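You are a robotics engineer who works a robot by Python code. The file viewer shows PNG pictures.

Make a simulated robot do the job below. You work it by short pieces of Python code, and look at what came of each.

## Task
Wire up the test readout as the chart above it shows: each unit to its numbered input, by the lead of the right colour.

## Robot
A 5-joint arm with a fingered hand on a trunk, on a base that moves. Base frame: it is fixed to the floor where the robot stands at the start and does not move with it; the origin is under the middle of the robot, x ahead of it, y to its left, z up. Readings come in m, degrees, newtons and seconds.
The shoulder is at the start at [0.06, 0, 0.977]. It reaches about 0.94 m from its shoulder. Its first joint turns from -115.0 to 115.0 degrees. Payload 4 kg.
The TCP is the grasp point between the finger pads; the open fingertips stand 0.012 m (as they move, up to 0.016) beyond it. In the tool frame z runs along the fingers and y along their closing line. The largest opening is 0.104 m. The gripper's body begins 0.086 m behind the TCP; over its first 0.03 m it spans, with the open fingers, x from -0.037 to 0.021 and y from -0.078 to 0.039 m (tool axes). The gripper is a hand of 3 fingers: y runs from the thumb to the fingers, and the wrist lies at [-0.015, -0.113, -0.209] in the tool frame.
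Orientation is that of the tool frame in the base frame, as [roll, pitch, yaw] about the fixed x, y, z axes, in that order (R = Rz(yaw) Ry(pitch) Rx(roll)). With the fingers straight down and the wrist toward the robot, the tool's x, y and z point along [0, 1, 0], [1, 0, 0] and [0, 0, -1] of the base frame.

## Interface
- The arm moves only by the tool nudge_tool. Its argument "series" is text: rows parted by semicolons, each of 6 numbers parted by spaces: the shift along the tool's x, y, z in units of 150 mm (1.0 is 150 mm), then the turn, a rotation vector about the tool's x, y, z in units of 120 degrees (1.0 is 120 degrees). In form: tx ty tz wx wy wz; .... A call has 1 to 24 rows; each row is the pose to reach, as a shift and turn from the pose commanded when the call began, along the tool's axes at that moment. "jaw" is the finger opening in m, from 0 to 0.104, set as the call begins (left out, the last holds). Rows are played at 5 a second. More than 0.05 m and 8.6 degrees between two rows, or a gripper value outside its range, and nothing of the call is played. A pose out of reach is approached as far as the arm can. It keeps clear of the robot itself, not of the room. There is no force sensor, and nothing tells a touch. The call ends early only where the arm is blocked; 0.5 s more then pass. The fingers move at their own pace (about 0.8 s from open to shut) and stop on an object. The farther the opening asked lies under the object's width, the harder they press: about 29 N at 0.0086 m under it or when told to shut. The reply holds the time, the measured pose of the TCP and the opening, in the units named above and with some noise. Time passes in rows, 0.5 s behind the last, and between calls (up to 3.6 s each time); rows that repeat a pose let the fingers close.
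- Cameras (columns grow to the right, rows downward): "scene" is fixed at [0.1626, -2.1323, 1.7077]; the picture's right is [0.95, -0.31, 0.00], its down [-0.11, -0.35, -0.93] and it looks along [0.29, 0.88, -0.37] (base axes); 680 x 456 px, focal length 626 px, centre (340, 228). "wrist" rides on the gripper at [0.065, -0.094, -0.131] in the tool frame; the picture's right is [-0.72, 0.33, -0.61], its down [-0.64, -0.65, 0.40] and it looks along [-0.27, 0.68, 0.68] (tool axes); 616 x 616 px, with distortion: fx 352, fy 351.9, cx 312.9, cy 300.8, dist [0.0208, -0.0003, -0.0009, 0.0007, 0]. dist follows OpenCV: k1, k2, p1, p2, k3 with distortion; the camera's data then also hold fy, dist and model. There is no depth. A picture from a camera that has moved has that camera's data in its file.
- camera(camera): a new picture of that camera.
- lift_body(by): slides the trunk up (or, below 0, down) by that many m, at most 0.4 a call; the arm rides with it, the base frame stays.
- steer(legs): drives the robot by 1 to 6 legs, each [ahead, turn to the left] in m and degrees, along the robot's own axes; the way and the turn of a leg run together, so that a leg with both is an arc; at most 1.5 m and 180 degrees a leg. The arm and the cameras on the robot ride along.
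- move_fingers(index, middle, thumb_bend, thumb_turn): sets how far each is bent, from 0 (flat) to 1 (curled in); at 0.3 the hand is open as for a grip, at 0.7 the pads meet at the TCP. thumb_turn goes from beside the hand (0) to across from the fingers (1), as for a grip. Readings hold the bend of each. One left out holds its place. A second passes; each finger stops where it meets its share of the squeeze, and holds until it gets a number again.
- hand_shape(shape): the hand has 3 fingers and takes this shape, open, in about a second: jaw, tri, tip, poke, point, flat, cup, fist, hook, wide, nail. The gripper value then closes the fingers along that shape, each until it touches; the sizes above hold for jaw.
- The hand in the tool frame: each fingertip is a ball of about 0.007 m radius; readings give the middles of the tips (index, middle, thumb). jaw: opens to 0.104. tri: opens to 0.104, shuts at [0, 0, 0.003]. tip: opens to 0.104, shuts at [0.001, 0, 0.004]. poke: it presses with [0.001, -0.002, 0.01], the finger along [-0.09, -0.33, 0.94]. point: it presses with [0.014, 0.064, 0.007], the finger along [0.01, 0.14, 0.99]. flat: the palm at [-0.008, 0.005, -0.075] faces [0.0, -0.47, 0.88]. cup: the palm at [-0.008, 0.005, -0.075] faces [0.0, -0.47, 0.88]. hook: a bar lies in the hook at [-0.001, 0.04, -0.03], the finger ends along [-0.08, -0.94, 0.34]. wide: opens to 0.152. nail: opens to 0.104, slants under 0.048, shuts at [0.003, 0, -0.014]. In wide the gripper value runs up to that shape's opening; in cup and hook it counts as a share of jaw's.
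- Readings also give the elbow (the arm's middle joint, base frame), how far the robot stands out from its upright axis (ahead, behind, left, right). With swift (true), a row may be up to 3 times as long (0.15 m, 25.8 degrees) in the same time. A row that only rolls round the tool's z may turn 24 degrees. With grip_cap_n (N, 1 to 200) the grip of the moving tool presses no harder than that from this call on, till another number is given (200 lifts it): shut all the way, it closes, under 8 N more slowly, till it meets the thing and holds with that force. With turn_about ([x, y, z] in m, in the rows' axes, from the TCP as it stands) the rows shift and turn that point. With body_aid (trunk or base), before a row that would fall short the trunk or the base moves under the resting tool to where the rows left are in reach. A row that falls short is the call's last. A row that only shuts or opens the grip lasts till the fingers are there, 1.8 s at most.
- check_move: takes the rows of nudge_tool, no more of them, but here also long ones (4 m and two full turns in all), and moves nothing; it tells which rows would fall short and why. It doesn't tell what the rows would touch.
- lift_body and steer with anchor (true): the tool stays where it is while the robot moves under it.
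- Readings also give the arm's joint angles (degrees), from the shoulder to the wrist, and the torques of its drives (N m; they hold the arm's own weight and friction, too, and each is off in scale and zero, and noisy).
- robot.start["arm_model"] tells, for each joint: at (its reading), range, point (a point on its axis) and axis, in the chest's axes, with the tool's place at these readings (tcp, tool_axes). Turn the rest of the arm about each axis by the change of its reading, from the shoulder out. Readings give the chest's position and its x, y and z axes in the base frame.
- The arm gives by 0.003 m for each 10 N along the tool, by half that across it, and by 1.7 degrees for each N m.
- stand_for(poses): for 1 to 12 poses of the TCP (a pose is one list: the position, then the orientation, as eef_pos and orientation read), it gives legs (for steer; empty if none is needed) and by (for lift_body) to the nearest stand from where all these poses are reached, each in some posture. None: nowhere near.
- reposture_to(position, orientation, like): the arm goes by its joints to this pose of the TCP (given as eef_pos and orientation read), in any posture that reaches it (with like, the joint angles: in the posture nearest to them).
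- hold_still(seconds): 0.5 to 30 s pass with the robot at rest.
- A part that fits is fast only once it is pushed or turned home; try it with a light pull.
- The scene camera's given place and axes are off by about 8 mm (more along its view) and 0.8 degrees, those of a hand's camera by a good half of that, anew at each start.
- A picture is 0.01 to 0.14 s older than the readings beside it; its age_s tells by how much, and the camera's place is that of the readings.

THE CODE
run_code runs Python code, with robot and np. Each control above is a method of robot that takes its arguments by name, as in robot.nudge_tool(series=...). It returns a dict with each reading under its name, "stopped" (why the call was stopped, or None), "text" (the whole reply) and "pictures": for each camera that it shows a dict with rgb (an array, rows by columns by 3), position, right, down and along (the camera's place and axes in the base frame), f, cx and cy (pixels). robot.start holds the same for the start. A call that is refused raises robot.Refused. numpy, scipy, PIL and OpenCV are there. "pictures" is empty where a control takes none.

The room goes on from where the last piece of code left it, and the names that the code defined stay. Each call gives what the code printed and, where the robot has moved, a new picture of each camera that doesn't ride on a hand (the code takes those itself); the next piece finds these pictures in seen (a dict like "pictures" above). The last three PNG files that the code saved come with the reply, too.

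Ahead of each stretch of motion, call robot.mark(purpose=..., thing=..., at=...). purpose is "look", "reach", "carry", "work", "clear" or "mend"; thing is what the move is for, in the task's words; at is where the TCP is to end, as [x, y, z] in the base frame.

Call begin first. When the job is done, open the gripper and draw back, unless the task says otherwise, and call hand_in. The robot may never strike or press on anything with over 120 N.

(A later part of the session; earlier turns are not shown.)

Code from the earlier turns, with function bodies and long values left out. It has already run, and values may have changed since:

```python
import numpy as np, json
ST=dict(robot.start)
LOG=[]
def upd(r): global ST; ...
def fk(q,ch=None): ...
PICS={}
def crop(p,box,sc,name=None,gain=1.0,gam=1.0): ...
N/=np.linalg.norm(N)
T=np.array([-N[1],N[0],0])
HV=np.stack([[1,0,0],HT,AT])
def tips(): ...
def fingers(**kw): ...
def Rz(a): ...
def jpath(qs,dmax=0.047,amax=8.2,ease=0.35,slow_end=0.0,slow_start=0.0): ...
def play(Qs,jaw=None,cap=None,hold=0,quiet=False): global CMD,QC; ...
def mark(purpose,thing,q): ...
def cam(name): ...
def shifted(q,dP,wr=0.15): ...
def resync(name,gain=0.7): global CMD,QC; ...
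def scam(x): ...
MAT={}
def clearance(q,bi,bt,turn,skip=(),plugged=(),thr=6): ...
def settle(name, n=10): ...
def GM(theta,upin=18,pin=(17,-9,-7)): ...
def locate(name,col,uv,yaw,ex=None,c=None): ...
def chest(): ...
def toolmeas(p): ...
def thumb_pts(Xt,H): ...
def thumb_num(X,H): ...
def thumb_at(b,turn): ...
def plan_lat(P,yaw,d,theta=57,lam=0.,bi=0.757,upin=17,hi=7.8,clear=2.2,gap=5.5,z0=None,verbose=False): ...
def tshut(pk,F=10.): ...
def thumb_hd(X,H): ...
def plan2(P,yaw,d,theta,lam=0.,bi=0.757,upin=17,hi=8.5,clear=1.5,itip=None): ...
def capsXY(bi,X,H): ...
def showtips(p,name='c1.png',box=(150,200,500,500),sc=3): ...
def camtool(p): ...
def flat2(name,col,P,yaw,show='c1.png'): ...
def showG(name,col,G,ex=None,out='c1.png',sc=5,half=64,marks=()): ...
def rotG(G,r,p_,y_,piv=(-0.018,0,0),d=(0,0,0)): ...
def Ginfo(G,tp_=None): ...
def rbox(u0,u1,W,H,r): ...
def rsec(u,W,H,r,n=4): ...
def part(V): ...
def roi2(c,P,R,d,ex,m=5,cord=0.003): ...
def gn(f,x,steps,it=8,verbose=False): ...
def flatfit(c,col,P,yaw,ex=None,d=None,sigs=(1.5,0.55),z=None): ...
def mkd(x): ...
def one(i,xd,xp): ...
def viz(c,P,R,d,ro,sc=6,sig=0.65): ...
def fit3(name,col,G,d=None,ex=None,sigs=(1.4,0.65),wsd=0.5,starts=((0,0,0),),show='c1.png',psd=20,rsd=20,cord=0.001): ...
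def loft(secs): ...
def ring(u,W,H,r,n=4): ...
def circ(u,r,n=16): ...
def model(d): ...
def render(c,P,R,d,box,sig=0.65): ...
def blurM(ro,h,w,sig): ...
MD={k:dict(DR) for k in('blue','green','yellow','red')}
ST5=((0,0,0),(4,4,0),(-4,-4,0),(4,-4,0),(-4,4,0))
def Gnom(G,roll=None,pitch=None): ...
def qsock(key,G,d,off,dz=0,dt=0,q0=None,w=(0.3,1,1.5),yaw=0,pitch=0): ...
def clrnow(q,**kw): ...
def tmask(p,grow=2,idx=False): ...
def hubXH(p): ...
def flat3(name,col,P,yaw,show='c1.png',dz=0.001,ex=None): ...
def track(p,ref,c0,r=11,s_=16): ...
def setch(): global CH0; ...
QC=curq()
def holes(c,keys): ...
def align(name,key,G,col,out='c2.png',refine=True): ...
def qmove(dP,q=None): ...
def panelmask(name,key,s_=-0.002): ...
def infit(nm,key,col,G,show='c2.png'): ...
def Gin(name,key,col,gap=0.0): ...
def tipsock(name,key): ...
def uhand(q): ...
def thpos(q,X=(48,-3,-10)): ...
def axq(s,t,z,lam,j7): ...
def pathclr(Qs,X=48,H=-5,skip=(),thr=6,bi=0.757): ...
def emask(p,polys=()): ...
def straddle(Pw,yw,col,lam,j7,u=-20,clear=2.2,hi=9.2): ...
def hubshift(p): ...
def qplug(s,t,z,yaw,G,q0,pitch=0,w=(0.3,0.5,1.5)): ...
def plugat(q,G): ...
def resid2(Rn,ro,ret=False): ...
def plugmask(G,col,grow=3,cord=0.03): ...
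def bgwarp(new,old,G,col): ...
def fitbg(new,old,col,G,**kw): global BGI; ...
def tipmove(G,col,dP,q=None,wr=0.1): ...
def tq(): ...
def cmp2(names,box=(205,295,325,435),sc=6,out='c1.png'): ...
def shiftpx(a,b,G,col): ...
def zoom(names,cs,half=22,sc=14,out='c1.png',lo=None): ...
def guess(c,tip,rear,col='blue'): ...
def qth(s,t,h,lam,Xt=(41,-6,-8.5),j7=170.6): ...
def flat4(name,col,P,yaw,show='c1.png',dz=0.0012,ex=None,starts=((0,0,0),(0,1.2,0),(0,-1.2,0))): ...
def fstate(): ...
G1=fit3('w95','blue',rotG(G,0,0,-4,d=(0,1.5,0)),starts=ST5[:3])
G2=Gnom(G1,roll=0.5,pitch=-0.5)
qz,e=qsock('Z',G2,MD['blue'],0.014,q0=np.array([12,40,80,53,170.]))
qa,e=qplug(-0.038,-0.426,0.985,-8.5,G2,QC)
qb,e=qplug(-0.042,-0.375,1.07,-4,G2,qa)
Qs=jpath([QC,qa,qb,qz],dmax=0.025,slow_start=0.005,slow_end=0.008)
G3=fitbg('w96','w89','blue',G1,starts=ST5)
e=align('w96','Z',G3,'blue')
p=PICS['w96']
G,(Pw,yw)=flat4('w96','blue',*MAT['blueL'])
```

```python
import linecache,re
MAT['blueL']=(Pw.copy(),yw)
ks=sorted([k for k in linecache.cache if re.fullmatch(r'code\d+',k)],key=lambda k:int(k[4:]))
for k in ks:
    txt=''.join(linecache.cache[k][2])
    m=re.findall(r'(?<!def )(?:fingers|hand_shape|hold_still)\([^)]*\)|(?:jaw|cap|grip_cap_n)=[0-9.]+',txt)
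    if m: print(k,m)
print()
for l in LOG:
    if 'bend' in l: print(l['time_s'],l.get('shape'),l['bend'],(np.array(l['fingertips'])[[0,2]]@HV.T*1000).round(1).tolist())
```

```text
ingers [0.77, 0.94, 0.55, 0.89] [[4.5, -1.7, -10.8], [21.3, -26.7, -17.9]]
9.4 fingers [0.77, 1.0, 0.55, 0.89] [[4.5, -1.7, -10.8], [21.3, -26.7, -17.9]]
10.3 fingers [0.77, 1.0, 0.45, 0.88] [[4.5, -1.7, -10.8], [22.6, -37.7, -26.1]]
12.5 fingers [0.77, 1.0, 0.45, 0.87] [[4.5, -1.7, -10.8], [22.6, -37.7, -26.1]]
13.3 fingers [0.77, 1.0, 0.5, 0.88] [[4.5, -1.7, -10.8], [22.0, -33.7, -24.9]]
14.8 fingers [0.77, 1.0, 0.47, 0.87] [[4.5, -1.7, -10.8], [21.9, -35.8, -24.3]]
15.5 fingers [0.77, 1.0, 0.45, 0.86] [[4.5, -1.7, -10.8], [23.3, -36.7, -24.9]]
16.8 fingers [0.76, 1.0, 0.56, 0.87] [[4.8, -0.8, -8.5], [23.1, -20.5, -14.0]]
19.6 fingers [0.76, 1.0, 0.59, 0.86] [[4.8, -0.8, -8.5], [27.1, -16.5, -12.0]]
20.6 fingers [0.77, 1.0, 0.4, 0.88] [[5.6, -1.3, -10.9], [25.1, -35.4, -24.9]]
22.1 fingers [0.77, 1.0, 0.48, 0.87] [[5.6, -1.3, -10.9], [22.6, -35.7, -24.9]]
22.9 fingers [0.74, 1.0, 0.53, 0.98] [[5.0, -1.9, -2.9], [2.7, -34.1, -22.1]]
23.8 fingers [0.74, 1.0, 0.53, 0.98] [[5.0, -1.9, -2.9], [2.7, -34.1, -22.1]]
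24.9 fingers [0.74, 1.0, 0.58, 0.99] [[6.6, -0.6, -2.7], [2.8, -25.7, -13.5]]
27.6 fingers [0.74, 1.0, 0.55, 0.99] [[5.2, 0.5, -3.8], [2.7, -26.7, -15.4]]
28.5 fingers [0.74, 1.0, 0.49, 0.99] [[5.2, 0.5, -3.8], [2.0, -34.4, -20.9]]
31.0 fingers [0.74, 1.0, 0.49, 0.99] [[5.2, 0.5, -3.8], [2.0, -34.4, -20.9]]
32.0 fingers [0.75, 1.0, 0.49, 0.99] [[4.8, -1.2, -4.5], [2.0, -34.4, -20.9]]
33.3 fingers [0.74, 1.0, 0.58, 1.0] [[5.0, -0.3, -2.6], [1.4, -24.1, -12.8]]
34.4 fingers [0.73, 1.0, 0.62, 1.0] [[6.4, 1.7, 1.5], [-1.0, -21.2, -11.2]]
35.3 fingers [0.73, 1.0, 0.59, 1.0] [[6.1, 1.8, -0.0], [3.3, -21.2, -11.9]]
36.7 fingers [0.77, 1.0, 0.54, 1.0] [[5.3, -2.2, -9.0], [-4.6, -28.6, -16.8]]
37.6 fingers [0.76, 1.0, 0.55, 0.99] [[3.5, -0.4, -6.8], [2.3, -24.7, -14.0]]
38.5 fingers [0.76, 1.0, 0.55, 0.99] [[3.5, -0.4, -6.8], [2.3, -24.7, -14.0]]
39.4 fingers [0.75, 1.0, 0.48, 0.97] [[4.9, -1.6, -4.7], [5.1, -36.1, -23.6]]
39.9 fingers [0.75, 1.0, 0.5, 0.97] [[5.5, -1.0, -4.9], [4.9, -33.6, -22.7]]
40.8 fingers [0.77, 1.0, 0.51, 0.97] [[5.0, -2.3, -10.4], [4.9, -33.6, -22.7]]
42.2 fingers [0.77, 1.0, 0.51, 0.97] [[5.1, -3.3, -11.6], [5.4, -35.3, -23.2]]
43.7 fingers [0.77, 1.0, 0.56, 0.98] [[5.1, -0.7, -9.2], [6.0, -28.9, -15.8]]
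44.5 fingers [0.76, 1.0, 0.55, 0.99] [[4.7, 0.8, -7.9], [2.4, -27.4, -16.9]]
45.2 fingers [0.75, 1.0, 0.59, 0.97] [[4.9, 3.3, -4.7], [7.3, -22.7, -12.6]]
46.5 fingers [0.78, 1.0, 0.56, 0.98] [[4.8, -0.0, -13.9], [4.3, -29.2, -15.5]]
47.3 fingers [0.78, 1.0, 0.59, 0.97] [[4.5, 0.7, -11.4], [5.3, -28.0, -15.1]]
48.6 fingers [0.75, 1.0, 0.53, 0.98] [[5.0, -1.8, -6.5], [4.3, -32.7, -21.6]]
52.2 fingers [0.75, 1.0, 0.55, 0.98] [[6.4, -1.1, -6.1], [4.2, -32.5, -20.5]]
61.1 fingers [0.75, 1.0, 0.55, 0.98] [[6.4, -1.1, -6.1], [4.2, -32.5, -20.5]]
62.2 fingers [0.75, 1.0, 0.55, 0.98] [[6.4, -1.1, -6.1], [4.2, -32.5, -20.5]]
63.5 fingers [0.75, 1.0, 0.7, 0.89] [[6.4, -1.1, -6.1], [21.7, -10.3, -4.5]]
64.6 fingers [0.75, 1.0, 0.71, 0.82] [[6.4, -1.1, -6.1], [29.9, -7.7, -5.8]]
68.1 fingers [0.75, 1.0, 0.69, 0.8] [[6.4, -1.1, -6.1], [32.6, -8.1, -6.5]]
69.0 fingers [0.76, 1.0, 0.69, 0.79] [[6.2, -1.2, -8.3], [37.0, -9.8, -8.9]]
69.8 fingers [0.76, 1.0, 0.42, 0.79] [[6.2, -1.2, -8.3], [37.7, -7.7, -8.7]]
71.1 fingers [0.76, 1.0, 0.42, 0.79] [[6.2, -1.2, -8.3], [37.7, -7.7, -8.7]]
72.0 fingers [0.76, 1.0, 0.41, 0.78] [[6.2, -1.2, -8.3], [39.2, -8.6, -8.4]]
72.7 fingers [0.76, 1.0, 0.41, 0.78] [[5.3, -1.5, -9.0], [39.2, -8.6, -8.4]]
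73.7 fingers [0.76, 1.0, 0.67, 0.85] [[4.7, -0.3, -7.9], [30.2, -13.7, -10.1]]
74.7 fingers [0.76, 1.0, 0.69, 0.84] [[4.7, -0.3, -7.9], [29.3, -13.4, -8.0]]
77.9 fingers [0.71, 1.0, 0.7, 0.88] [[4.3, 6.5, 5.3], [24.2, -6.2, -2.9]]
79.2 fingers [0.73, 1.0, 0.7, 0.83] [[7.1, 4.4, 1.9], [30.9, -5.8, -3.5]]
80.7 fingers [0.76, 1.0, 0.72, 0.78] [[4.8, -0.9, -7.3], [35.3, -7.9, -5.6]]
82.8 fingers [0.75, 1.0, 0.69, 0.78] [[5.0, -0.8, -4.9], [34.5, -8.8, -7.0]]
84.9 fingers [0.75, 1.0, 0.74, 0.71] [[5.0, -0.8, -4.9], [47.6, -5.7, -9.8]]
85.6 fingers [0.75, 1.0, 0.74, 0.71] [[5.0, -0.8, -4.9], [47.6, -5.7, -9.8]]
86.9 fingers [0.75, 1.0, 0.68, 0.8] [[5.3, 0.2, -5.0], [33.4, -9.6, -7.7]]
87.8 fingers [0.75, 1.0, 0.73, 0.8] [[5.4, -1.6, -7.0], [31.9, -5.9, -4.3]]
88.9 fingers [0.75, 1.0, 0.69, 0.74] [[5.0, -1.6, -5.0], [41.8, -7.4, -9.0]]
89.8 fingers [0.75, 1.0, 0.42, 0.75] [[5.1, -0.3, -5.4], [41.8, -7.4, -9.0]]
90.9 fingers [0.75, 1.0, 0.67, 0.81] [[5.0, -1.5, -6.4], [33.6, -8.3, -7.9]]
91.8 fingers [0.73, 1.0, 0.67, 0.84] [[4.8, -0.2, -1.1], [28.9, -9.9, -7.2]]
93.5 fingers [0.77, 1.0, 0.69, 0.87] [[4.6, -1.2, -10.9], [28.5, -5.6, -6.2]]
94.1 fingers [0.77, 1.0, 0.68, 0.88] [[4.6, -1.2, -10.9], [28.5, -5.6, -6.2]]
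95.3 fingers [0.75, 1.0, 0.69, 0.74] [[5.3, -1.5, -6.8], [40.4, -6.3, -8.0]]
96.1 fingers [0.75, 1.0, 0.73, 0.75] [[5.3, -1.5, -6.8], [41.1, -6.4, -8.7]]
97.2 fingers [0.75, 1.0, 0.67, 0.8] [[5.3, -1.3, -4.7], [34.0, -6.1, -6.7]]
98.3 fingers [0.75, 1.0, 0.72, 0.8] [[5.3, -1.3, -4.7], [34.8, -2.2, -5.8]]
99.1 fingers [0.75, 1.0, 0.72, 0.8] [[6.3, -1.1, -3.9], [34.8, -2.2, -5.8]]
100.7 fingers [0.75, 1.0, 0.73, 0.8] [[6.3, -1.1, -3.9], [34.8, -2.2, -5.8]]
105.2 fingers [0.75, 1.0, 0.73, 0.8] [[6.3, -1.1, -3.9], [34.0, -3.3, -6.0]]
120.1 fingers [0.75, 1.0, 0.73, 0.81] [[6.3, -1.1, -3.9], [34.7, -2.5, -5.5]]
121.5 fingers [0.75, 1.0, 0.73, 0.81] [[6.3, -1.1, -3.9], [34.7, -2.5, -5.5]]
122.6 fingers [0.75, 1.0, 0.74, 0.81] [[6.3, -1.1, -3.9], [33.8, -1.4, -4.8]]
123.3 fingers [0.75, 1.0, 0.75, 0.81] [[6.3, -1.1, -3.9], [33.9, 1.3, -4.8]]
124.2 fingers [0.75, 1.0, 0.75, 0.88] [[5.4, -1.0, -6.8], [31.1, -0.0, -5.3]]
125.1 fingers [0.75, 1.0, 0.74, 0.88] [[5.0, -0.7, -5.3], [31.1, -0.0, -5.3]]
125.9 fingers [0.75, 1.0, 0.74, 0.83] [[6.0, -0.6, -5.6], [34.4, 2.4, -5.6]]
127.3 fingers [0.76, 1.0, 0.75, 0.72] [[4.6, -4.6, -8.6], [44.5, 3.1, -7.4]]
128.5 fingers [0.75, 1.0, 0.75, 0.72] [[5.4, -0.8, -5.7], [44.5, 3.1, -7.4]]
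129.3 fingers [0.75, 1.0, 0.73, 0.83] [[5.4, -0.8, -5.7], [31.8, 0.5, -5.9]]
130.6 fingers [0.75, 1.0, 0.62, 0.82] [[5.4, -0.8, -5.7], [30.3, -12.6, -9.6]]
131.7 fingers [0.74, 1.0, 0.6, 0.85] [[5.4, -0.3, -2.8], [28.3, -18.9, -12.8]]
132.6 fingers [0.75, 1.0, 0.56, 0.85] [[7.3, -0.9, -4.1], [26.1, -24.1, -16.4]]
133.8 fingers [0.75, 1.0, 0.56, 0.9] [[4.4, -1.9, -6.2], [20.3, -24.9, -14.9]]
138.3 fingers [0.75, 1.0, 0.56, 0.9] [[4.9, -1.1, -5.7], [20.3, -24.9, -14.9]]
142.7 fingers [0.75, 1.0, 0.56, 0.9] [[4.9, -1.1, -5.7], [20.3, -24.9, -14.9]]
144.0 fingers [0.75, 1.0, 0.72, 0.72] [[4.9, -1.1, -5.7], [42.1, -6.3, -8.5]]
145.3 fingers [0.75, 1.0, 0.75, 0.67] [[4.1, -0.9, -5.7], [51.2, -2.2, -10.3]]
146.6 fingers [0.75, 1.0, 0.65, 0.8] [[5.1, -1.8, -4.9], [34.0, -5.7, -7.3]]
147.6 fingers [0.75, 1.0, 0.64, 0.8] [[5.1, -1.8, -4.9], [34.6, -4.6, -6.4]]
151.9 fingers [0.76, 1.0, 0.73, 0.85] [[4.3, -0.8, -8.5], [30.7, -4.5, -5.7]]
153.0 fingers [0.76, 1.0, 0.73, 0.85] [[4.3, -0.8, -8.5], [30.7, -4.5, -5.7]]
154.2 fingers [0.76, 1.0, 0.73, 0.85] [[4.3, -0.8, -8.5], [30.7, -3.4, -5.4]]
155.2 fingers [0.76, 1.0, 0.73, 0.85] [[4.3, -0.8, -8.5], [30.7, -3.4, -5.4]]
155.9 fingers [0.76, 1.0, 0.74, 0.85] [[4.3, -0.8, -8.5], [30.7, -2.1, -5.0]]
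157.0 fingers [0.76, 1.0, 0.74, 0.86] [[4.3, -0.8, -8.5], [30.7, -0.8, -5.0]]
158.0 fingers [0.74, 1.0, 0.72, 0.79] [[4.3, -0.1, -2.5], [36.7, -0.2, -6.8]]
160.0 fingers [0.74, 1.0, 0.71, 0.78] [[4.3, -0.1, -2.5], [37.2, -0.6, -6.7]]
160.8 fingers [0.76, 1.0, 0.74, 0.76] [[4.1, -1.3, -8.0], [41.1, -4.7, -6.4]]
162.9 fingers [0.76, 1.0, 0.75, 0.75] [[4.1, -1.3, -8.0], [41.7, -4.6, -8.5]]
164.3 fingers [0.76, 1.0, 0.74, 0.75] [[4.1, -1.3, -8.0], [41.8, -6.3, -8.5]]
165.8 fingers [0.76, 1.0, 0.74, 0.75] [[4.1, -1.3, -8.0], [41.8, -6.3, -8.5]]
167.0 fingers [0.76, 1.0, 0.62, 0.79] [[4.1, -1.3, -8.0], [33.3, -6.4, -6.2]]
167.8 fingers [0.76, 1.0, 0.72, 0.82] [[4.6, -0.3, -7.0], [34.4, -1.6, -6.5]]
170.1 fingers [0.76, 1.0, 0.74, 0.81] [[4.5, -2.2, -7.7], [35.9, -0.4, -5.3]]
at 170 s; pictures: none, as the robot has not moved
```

```python
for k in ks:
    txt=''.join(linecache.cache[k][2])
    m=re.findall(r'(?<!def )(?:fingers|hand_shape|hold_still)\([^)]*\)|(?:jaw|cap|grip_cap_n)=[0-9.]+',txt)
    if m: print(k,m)
print([ (l['time_s'],l['bend'],(np.array(l['fingertips'])[[0,2]]@HV.T*1000).round(1).tolist()) for l in LOG if l['time_s']<10])
print(LOG[-1]['text'])
```

```text
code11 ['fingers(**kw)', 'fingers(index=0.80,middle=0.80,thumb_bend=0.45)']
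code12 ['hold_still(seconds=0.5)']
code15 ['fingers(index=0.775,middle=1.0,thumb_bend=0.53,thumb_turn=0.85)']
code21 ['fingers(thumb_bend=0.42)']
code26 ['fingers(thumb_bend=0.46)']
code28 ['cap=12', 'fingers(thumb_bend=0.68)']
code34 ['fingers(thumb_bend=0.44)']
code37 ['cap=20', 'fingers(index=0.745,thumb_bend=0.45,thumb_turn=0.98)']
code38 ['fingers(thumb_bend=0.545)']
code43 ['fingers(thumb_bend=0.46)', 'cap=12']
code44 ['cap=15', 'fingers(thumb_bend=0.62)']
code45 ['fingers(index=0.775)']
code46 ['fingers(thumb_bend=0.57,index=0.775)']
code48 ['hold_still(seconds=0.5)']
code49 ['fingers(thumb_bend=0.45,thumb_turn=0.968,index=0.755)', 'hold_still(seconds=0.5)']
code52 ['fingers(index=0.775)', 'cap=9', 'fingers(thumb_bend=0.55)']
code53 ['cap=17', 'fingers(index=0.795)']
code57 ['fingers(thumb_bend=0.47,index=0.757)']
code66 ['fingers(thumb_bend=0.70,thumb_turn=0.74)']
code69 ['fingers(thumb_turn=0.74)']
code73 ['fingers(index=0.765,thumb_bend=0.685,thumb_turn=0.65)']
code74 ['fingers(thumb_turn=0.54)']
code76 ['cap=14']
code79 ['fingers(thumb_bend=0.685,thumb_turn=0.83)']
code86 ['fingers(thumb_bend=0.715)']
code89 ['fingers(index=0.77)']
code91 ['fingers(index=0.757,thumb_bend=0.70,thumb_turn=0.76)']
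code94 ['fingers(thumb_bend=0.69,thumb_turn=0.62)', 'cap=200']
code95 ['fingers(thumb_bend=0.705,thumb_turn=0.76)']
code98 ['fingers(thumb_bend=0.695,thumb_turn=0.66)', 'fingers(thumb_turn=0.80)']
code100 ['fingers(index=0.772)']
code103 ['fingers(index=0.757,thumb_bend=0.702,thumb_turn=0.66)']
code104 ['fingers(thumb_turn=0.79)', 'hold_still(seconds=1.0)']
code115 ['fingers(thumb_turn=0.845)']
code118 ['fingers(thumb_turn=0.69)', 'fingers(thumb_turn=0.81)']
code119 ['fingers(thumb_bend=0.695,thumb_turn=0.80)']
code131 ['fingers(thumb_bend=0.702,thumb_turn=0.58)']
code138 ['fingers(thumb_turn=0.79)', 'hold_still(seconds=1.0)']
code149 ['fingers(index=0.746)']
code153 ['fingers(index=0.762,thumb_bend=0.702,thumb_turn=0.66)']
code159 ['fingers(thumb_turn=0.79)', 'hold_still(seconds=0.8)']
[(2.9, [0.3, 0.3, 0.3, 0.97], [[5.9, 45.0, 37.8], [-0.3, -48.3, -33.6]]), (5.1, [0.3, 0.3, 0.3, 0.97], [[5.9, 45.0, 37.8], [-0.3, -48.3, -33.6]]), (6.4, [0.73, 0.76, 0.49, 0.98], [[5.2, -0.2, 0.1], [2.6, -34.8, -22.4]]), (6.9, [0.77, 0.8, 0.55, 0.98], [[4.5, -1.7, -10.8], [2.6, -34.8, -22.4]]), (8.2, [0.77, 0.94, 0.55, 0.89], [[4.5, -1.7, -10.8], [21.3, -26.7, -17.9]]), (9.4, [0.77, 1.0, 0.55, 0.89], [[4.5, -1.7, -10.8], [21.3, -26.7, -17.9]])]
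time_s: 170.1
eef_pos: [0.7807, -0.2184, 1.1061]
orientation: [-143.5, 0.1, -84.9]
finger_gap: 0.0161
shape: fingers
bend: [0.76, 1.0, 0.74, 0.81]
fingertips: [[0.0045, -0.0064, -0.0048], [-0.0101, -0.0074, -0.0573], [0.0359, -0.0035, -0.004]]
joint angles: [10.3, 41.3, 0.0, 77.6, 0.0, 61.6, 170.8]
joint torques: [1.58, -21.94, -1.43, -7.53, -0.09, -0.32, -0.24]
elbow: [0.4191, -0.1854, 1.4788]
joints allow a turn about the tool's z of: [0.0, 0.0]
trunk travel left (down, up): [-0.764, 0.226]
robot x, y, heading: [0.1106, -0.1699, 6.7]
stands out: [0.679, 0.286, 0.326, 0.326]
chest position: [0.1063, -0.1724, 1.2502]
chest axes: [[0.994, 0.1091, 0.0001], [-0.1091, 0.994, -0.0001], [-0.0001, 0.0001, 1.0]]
at 170 s; pictures: none, as the robot has not moved
```

```python
resync('w96'); It=np.array([4.5,-1.5,-7.5]); it_=HV.T@It/1000
qg=straddle(Pw,yw,'blue',0,170.6,u=-20,clear=2.0,hi=10.6); qh=shifted(qg,[0,0,0.016])
Qs=jpath([QC,shifted(qg,[0,0,0.06]+0.03*T-0.003*N),qh],slow_end=0.012); print(pathclr(Qs,36,-1,bi=0.765,thr=8))
robot.mark(purpose='mend',thing='blue lead, free plug',at=[round(float(v),4) for v in fk(qg)[0]])
r=play(Qs); r=fingers(thumb_bend=0.702,thumb_turn=0.65)
p=settle('w97'); G,(Pw,yw)=flat4('w97','blue',Pw,yw,show=None); print(hubXH(p)); resync('w97')
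qg=straddle(Pw,yw,'blue',0,170.6,u=-20,clear=1.8,hi=10.6); Qs=jpath([QC,qg],dmax=0.007); print(pathclr(Qs,42,-5,bi=0.765,thr=3))
r=play(Qs); print(tq(),fstate())
p=settle('w98'); G,(Pw,yw)=flat4('w98','blue',Pw,yw); print(hubXH(p))
```

```text
[(1.9, 'th1', 'blueL', 5), (7.2, 'th1', 'blueL.boot', 5)]
t 171.9 rows 6 stopped None | err mm [-0.5 -0.9 -0.3] deg [0.02 0.1  0.19] | q [ 19.8  55.6  74.1  50.4 170.3] gap 0.0161
bend [0.76, 1.0, 0.76, 0.75] stopped None gap 0.0214 
 tips tool [[4.5, -6.4, -4.8], [-10.1, -7.4, -57.3], [40.5, -8.4, -3.1]] 
 XHD [[4.5, -2.2, -7.7], [-10.1, 28.6, -50.2], [40.5, -4.8, -7.5]]
settled after 3
flat [-0.0395 -0.4284] yaw -8.2 moved [0.3 0. ] -1.7 rms 12.9
theta 88.1 nose down -0.1 left side down 0.0 front XHD [ 19.4 -23.3  11. ] index [-20.5  15.6  18.7] thumb [-19.  -20.5  18.5]
[41.1 -4.8]
[(0.5, 'idx1', 'blueL', 2), (1.4, 'th1', 'mat', 3), (2.2, 'idx2', 'blueL', 3), (2.4, 'th1', 'blueL', 3)]
t 174.0 rows 4 stopped None | err mm [0.  0.  0.6] deg [0.02 0.1  0.14] | q [ 19.7  57.3  73.5  49.3 170.4] gap 0.0233
[  1.28 -23.25  -6.44  -0.38  -0.2 ] ([0.76, 1.0, 0.77, 0.74], [[4.5, -2.2, -7.7], [42.6, -5.7, -7.6]])
flat [-0.0392 -0.4284] yaw -8.5 moved [0.3 0.1] -0.4 rms 11.9
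theta 88.5 nose down -0.1 left side down 0.0 front XHD [ 20.2 -22.2  -3.6] index [-19.6  16.2   4.2] thumb [-17.1 -22.    4. ]
[42.6 -3.4]
at 174 s; pictures: scene, c1.png
```

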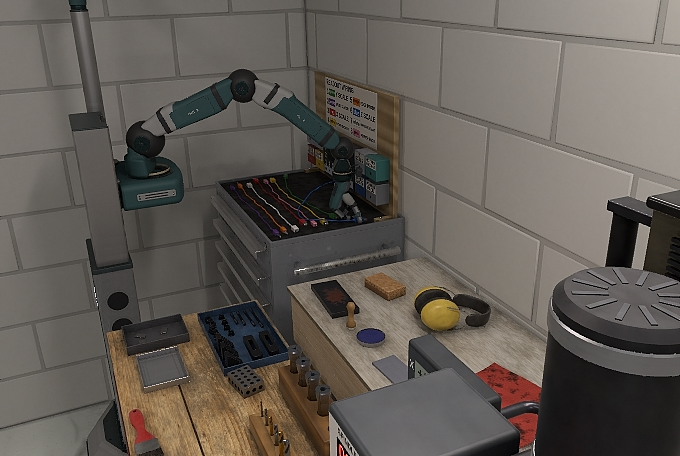

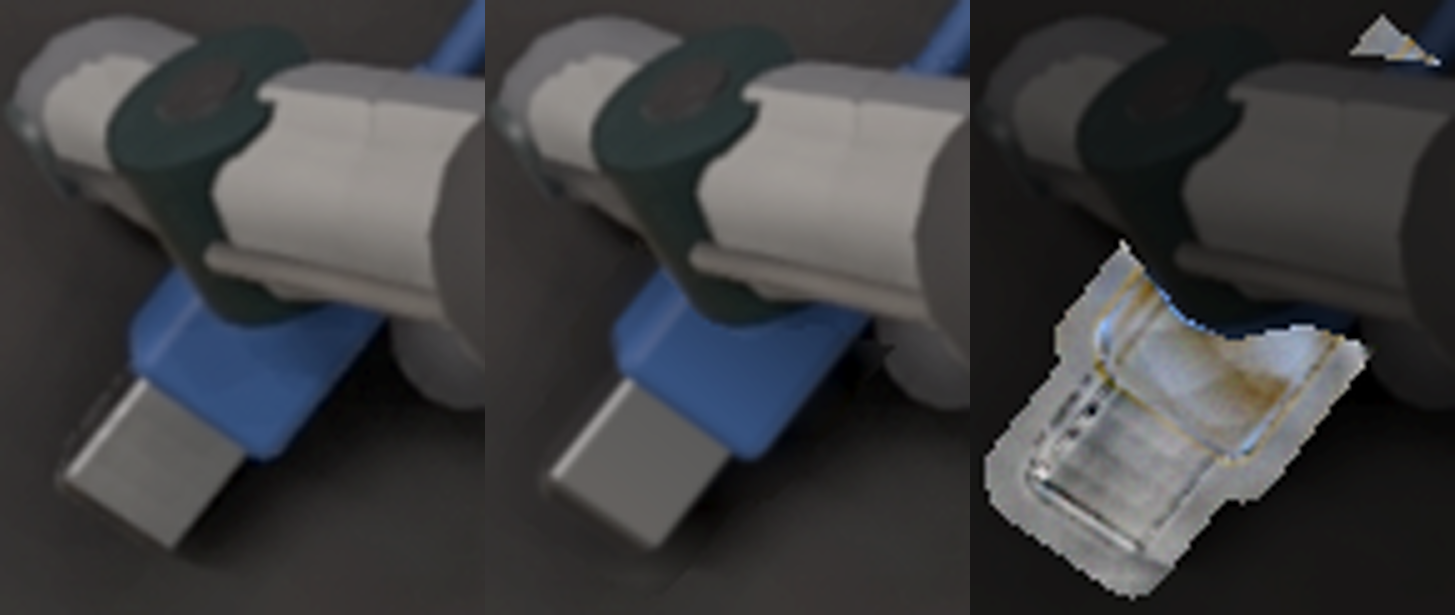

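```python
r=fingers(thumb_turn=0.812); r=upd(robot.hold_still(seconds=0.6)); print(fstate())
p=settle('w99'); print(hubXH(p)); G1=fit3('w99','blue',rotG(G,0,0,0,d=(0,2,0)),starts=ST5[:3],show=None)
qa=shifted(QC,[0,0,0.014]); mark('carry','blue lead to Z SCALE',qz); r=play(jpath([QC,qa],dmax=0.006)); print(fstate())
p=settle('w100'); print(hubXH(p),shiftpx('w99','w100',G1,'blue')); G2=fit3('w100','blue',G1,starts=ST5[:3]); cmp2(['w99','w100'],out='c2.png')
```

```text
bend [0.78, 1.0, 0.67, 0.82] stopped None gap 0.0147 
 tips tool [[4.2, -9.7, -10.1], [-10.1, -7.4, -57.3], [32.7, -8.9, -1.6]] 
 XHD [[4.2, -1.7, -13.9], [-10.1, 28.6, -50.2], [32.7, -6.1, -6.6]]
([0.79, 1.0, 0.79, 0.84], [[3.3, -3.8, -18.2], [34.0, 1.9, -3.3]])
settled after 5
[32.4 -3.6]
fit3 [-3.   2.2  0.1 17.9 -0.6  4.2] sd [0.1 0.1 0.2 0.9 0.7 0.2] rms 11.95 [(np.float64(12.02), [13.2, -1.7, 3.7]), (np.float64(12.11), [11.1, -7.1, 2.3])]
theta 84.3 nose down -0.8 left side down -17.9 front XHD [ 14.8 -19.1  -3.9] index [-13.8  16.8   9.8] thumb [-22.8 -16.3   5. ]
t 177.0 rows 4 stopped None | err mm [ 0.2 -1.1  0.5] deg [0.02 0.1  0.14] | q [ 19.7  56.   73.6  50.5 170.4] gap 0.0053
([0.75, 1.0, 0.69, 0.87], [[5.1, -1.3, -5.4], [24.1, -10.0, -3.9]])
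settled after 3
[ 24.4 -10.2] [[-1.3, 2.5], [1.6, -4.5]]
fit3 [ 2.2 -2.2 -0.  16.6 16.1  0.1] sd [0.1 0.1 0.3 0.9 0.6 0.2] rms 15.81 [(np.float64(15.96), [-8.5, 18.2, -3.1]), (np.float64(16.69), [-4.5, 16.5, -1.7])]
theta 79.2 nose down 14.5 left side down -33.8 front XHD [ 15.1 -20.6   1.5] index [-18.3  12.4  -5.8] thumb [-13.1  -4.3   5.7]
at 177 s; pictures: scene, c1.png, c2.png
```

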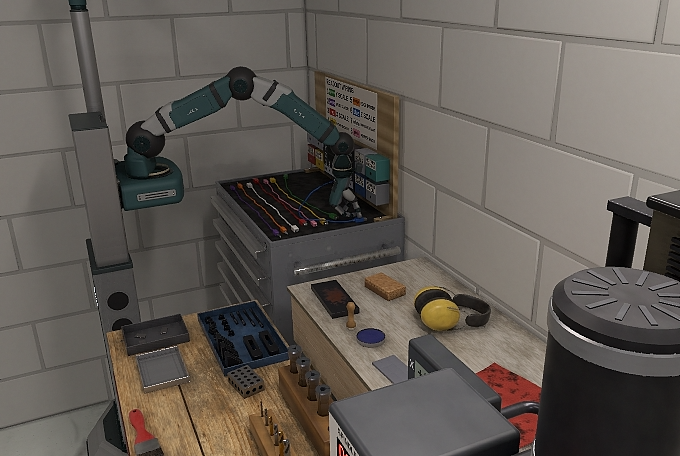

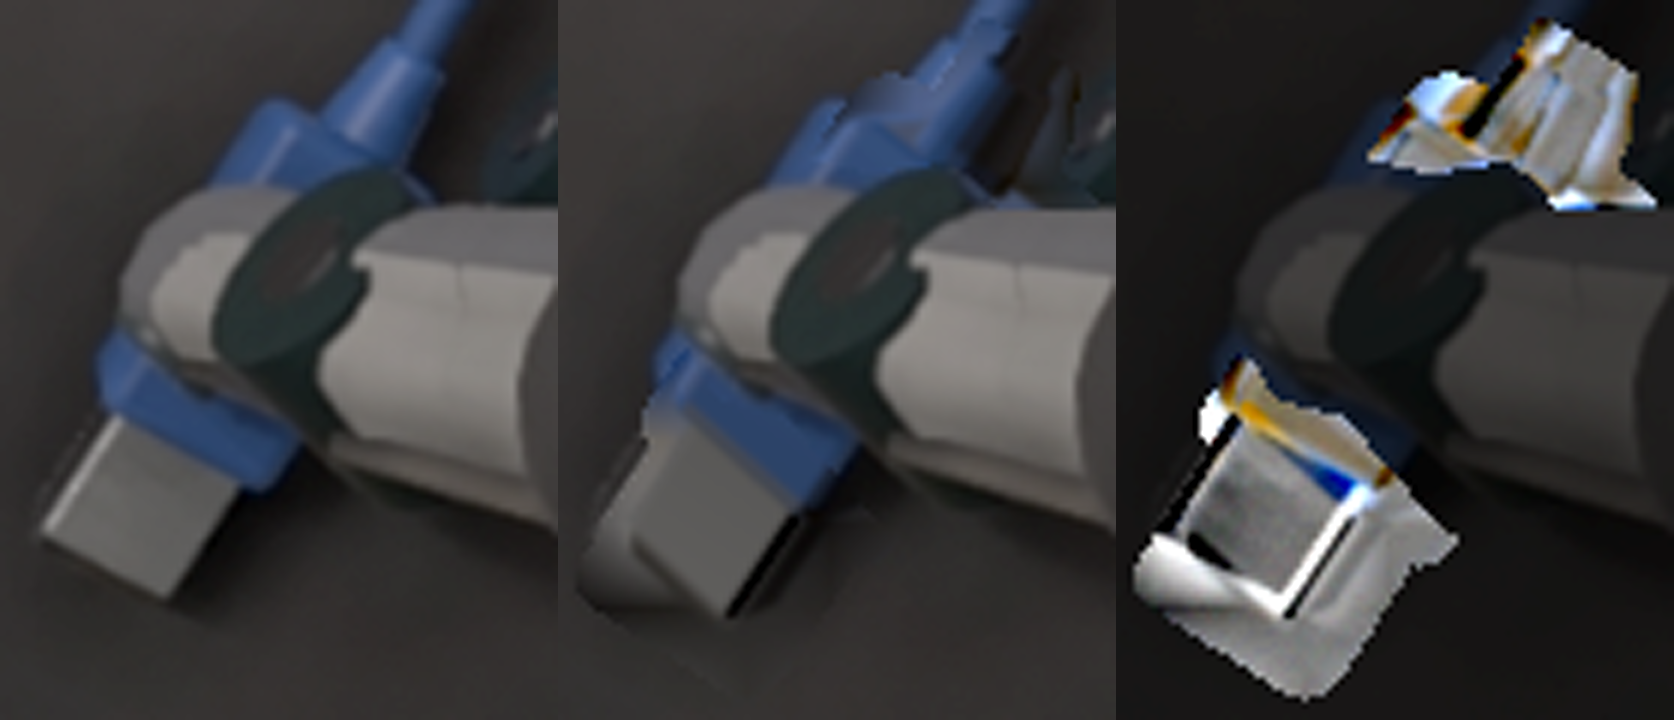

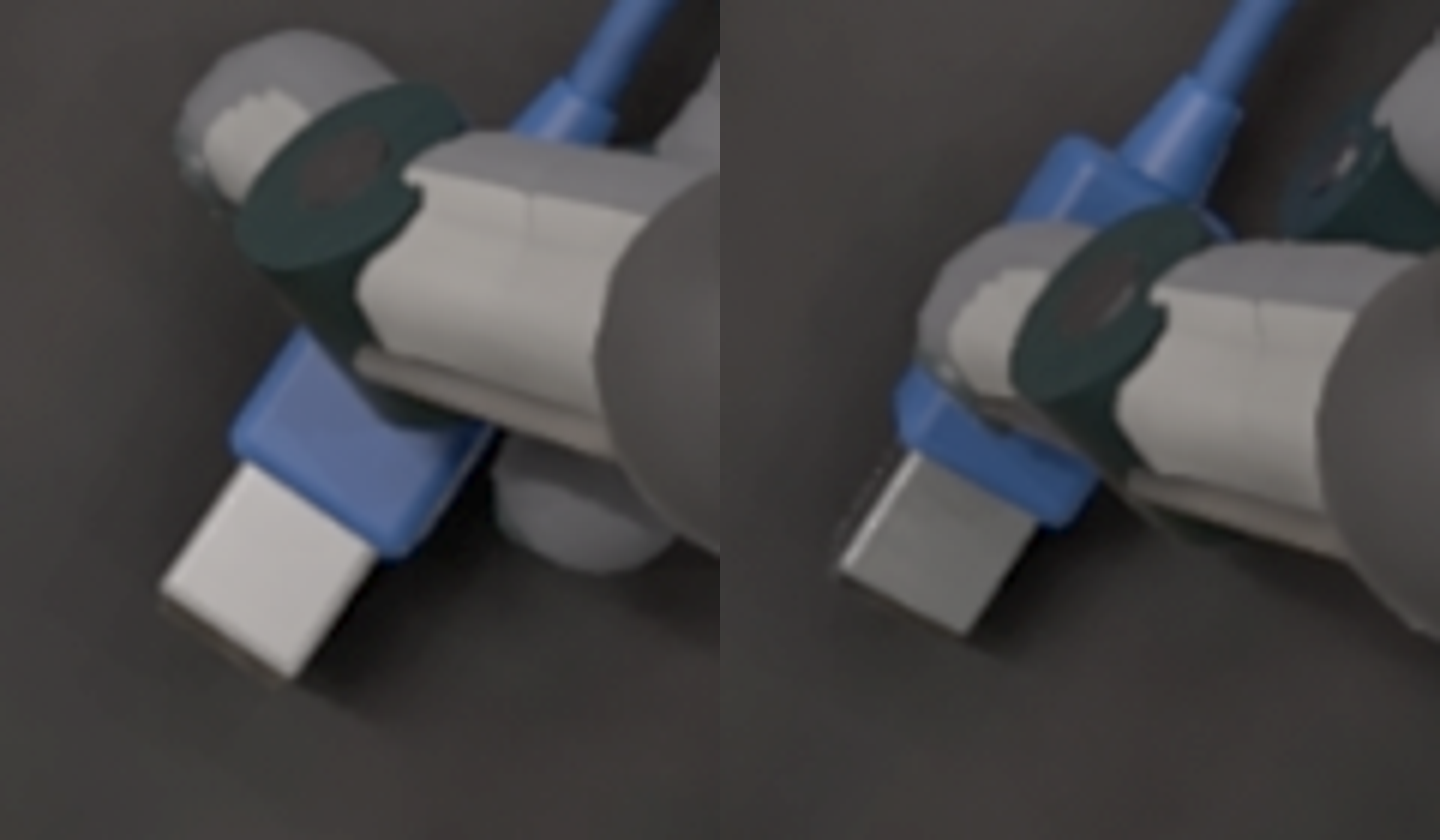

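```python
It=np.array([5.2,-1.2,-5.6]); it_=HV.T@It/1000
robot.mark(purpose='mend',thing='blue lead, free plug',at=[round(float(v),4) for v in fk(qg)[0]])
r=fingers(index=0.757,thumb_bend=0.702,thumb_turn=0.65)
p=settle('w101'); Pt,Rt=toolmeas(p); G,(Pw,yw)=flat4('w101','blue',Pw+Rz(yw)@[-0.001,0.004,0],yw+7); print(hubXH(p))
print([ (n,hubXH(PICS[n]).tolist()) for n in ['w60','w61','w62','w63','w64','w65','w66','w67','w68','w69','w70','w71','w72']])
```

```text
bend [0.75, 1.0, 0.7, 0.72] stopped None gap 0.0228 
 tips tool [[5.1, -4.3, -3.5], [-10.1, -7.4, -57.3], [42.3, -10.0, -2.6]] 
 XHD [[5.1, -1.3, -5.4], [-10.1, 28.6, -50.2], [42.3, -6.4, -8.1]]
settled after 2
flat [-0.0377 -0.4261] yaw -2.5 moved [ 2.  -1.7] -1.0 rms 12.6
theta 82.5 nose down -0.1 left side down 0.0 front XHD [ 16.5 -22.5   9.8] index [-19.5  14.1  15.2] thumb [-19.3 -23.5  17.9]
[42.5 -4.1]
[('w60', [40.4, -4.7]), ('w61', [33.9, -5.5]), ('w62', [34.8, -6.6]), ('w63', [34.9, -6.6]), ('w64', [34.9, -6.5]), ('w65', [34.6, -6.3]), ('w66', [34.6, -6.1]), ('w67', [34.7, -6.1]), ('w68', [34.2, -5.3]), ('w69', [33.9, -4.1]), ('w70', [28.6, -5.9]), ('w71', [28.8, -6.1]), ('w72', [34.3, -4.3])]
at 178 s; pictures: scene, c1.png
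```

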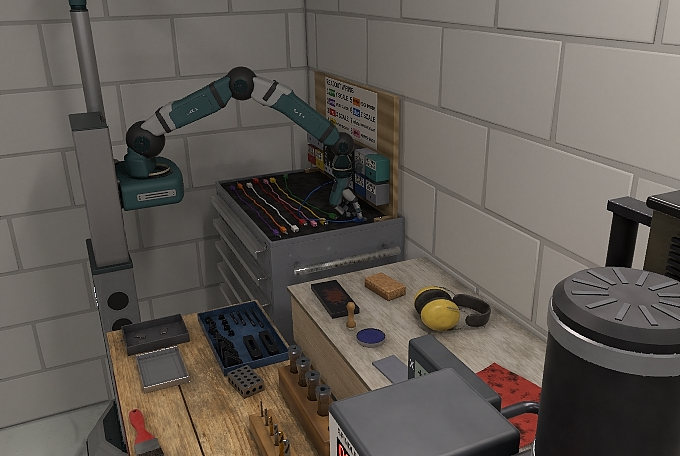

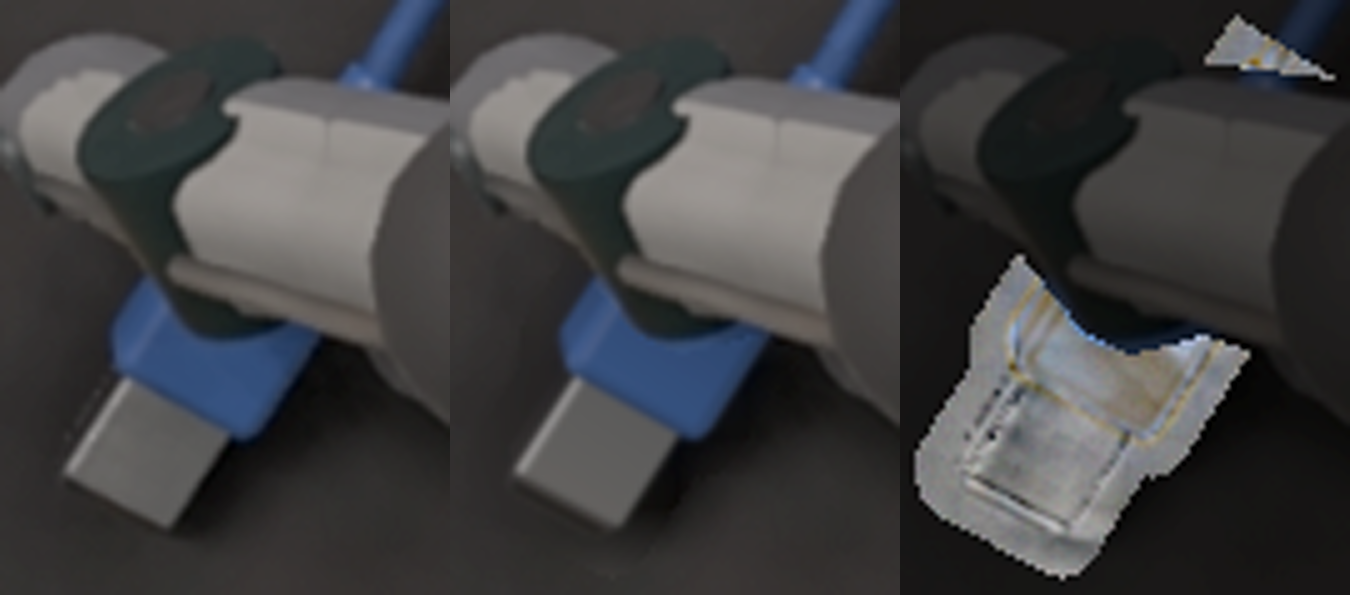

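```python
resync('w101')
qg=straddle(Pw,yw,'blue',0,170.6,u=-20,clear=1.8,hi=8.5); Qs=jpath([QC,shifted(qg,[0,0,0.008]),qg],dmax=0.007); print(pathclr(Qs,42,-5,thr=3))
r=play(Qs); print(tq(),fstate())
p=settle('w102'); G,(Pw,yw)=flat4('w102','blue',Pw,yw,show=None); print(hubXH(p))
r=fingers(thumb_turn=0.793); r=upd(robot.hold_still(seconds=0.6)); print(fstate(),tq())
p=settle('w103'); print(hubXH(p)); G1=fit3('w103','blue',rotG(G,0,0,-2,d=(-1,2,0)),starts=ST5[:3])
```

```text
[(1.2, 'th1', 'blueL', 3), (1.2, 'th1', 'mat', 3), (1.5, 'idx1', 'mat', 3), (1.6, 'idx1', 'blueL', 3), (2.8, 'idx2', 'mat', 3), (2.9, 'idx2', 'blueL', 3)]
t 179.4 rows 4 stopped None | err mm [-1.  -0.5  1.5] deg [0.02 0.1  0.03] | q [ 19.6  57.3  73.6  49.2 170.5] gap 0.0234
[  0.82 -23.6   -6.75  -0.32  -0.18] ([0.75, 1.0, 0.75, 0.74], [[5.1, -1.3, -5.4], [42.3, -5.7, -8.3]])
settled after 3
flat [-0.0383 -0.4257] yaw -2.7 moved [-0.7  0.3] -0.2 rms 11.6
theta 82.6 nose down -0.1 left side down 0.0 front XHD [ 18.2 -23.2  -3.9] index [-20.   15.8   1.5] thumb [-20.4 -21.6   4.4]
[42.6 -4.5]
bend [0.76, 1.0, 0.67, 0.81] stopped None gap 0.0136 
 tips tool [[5.4, -6.5, -5.7], [-10.1, -7.4, -57.3], [32.9, -10.8, -1.1]] 
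 XHD [[5.4, -1.8, -8.5], [-10.1, 28.6, -50.2], [32.9, -8.0, -7.4]]
([0.76, 1.0, 0.71, 0.83], [[3.1, -1.7, -7.0], [32.8, -3.4, -6.3]]) [  1.06 -24.01  -6.26  -0.29  -0.19]
[32.6 -6.7]
fit3 [ 0.1  1.5  0.2  3.2  0.7 -6.4] sd [0.1 0.1 0.2 0.4 0.5 0.2] rms 12.38 [(np.float64(12.45), [2.8, -4.4, -7.6]), (np.float64(13.62), [-3.7, -0.0, -5.1])]
theta 91.0 nose down 0.6 left side down -3.2 front XHD [ 17.5 -22.1  -3.9] index [-20.7  14.1   2.2] thumb [-18.5 -15.5   3.1]
at 181 s; pictures: scene, c1.png
```

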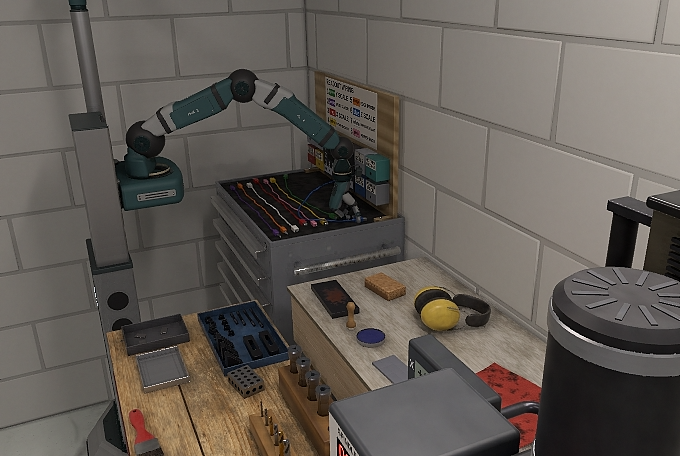

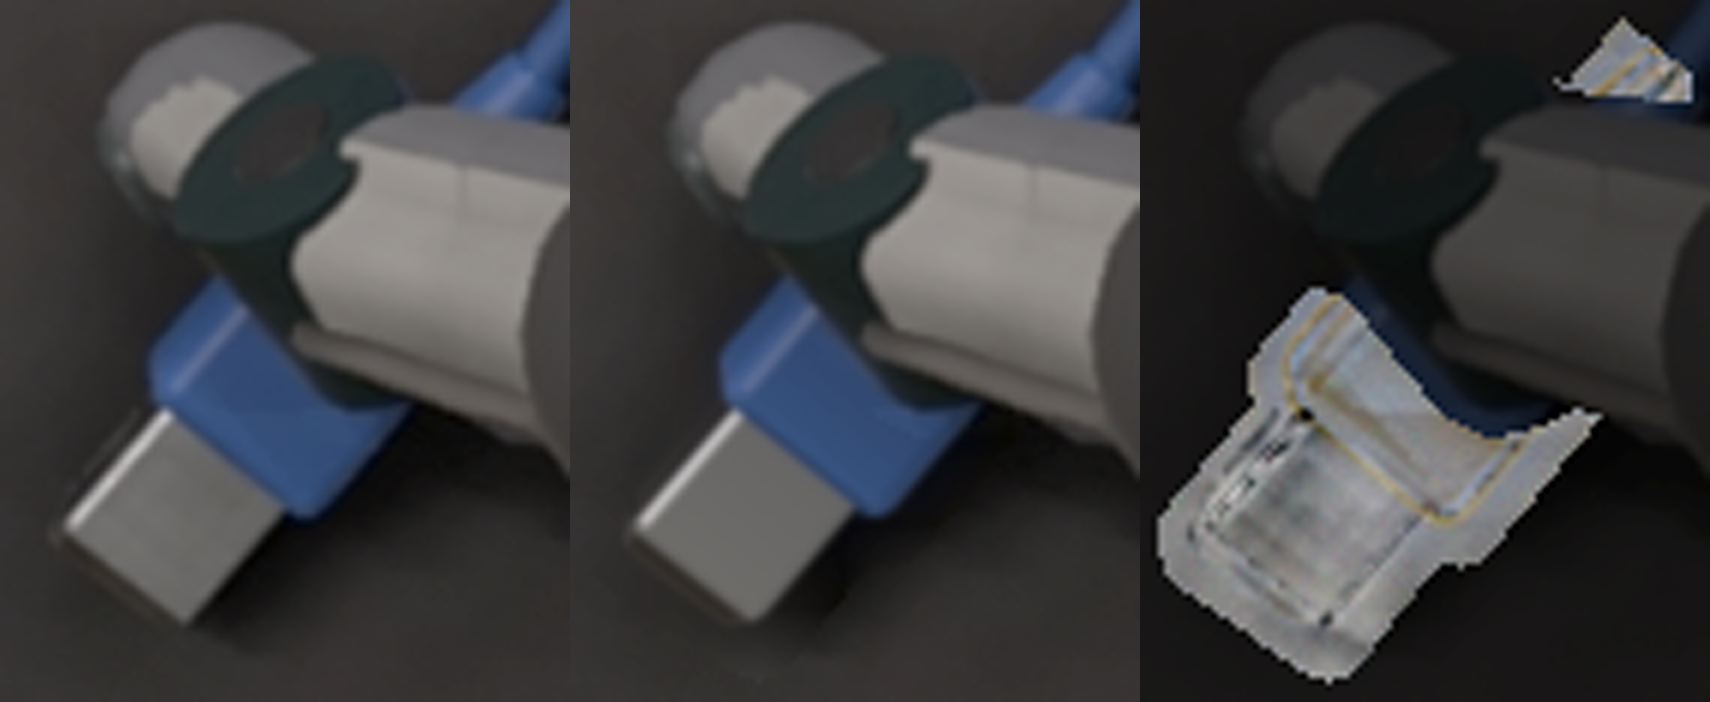

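```python
qa=shifted(QC,[0,0,0.010]); mark('carry','blue lead to Z SCALE',qz); r=play(jpath([QC,qa],dmax=0.005)); print(fstate())
p=settle('w104'); print(hubXH(p),shiftpx('w103','w104',G1,'blue')); G2=fit3('w104','blue',G1,starts=ST5[:3]); cmp2(['w103','w104'],out='c2.png')
```

```text
t 182.1 rows 4 stopped None | err mm [-0.8 -0.  -0.1] deg [0.02 0.1  0.03] | q [ 19.5  56.2  74.   49.9 170.6] gap 0.014
([0.76, 1.0, 0.73, 0.83], [[3.1, -1.7, -7.0], [32.9, -2.6, -6.6]])
[32.8 -7.2] [[-0.2, 0.2], [-0.3, -0.5]]
fit3 [-0.4 -0.2  0.1 -0.2  3.3 -0.4] sd [0.1 0.1 0.2 0.5 0.5 0.2] rms 12.55 [(np.float64(12.55), [-0.8, 0.8, -0.7]), (np.float64(12.65), [-5.6, 1.3, -0.7])]
theta 91.2 nose down 3.9 left side down -2.9 front XHD [ 17.7 -21.7  -2.9] index [-20.5  14.3   2. ] thumb [-18.9 -15.4   3.3]
at 182 s; pictures: scene, c1.png, c2.png
```

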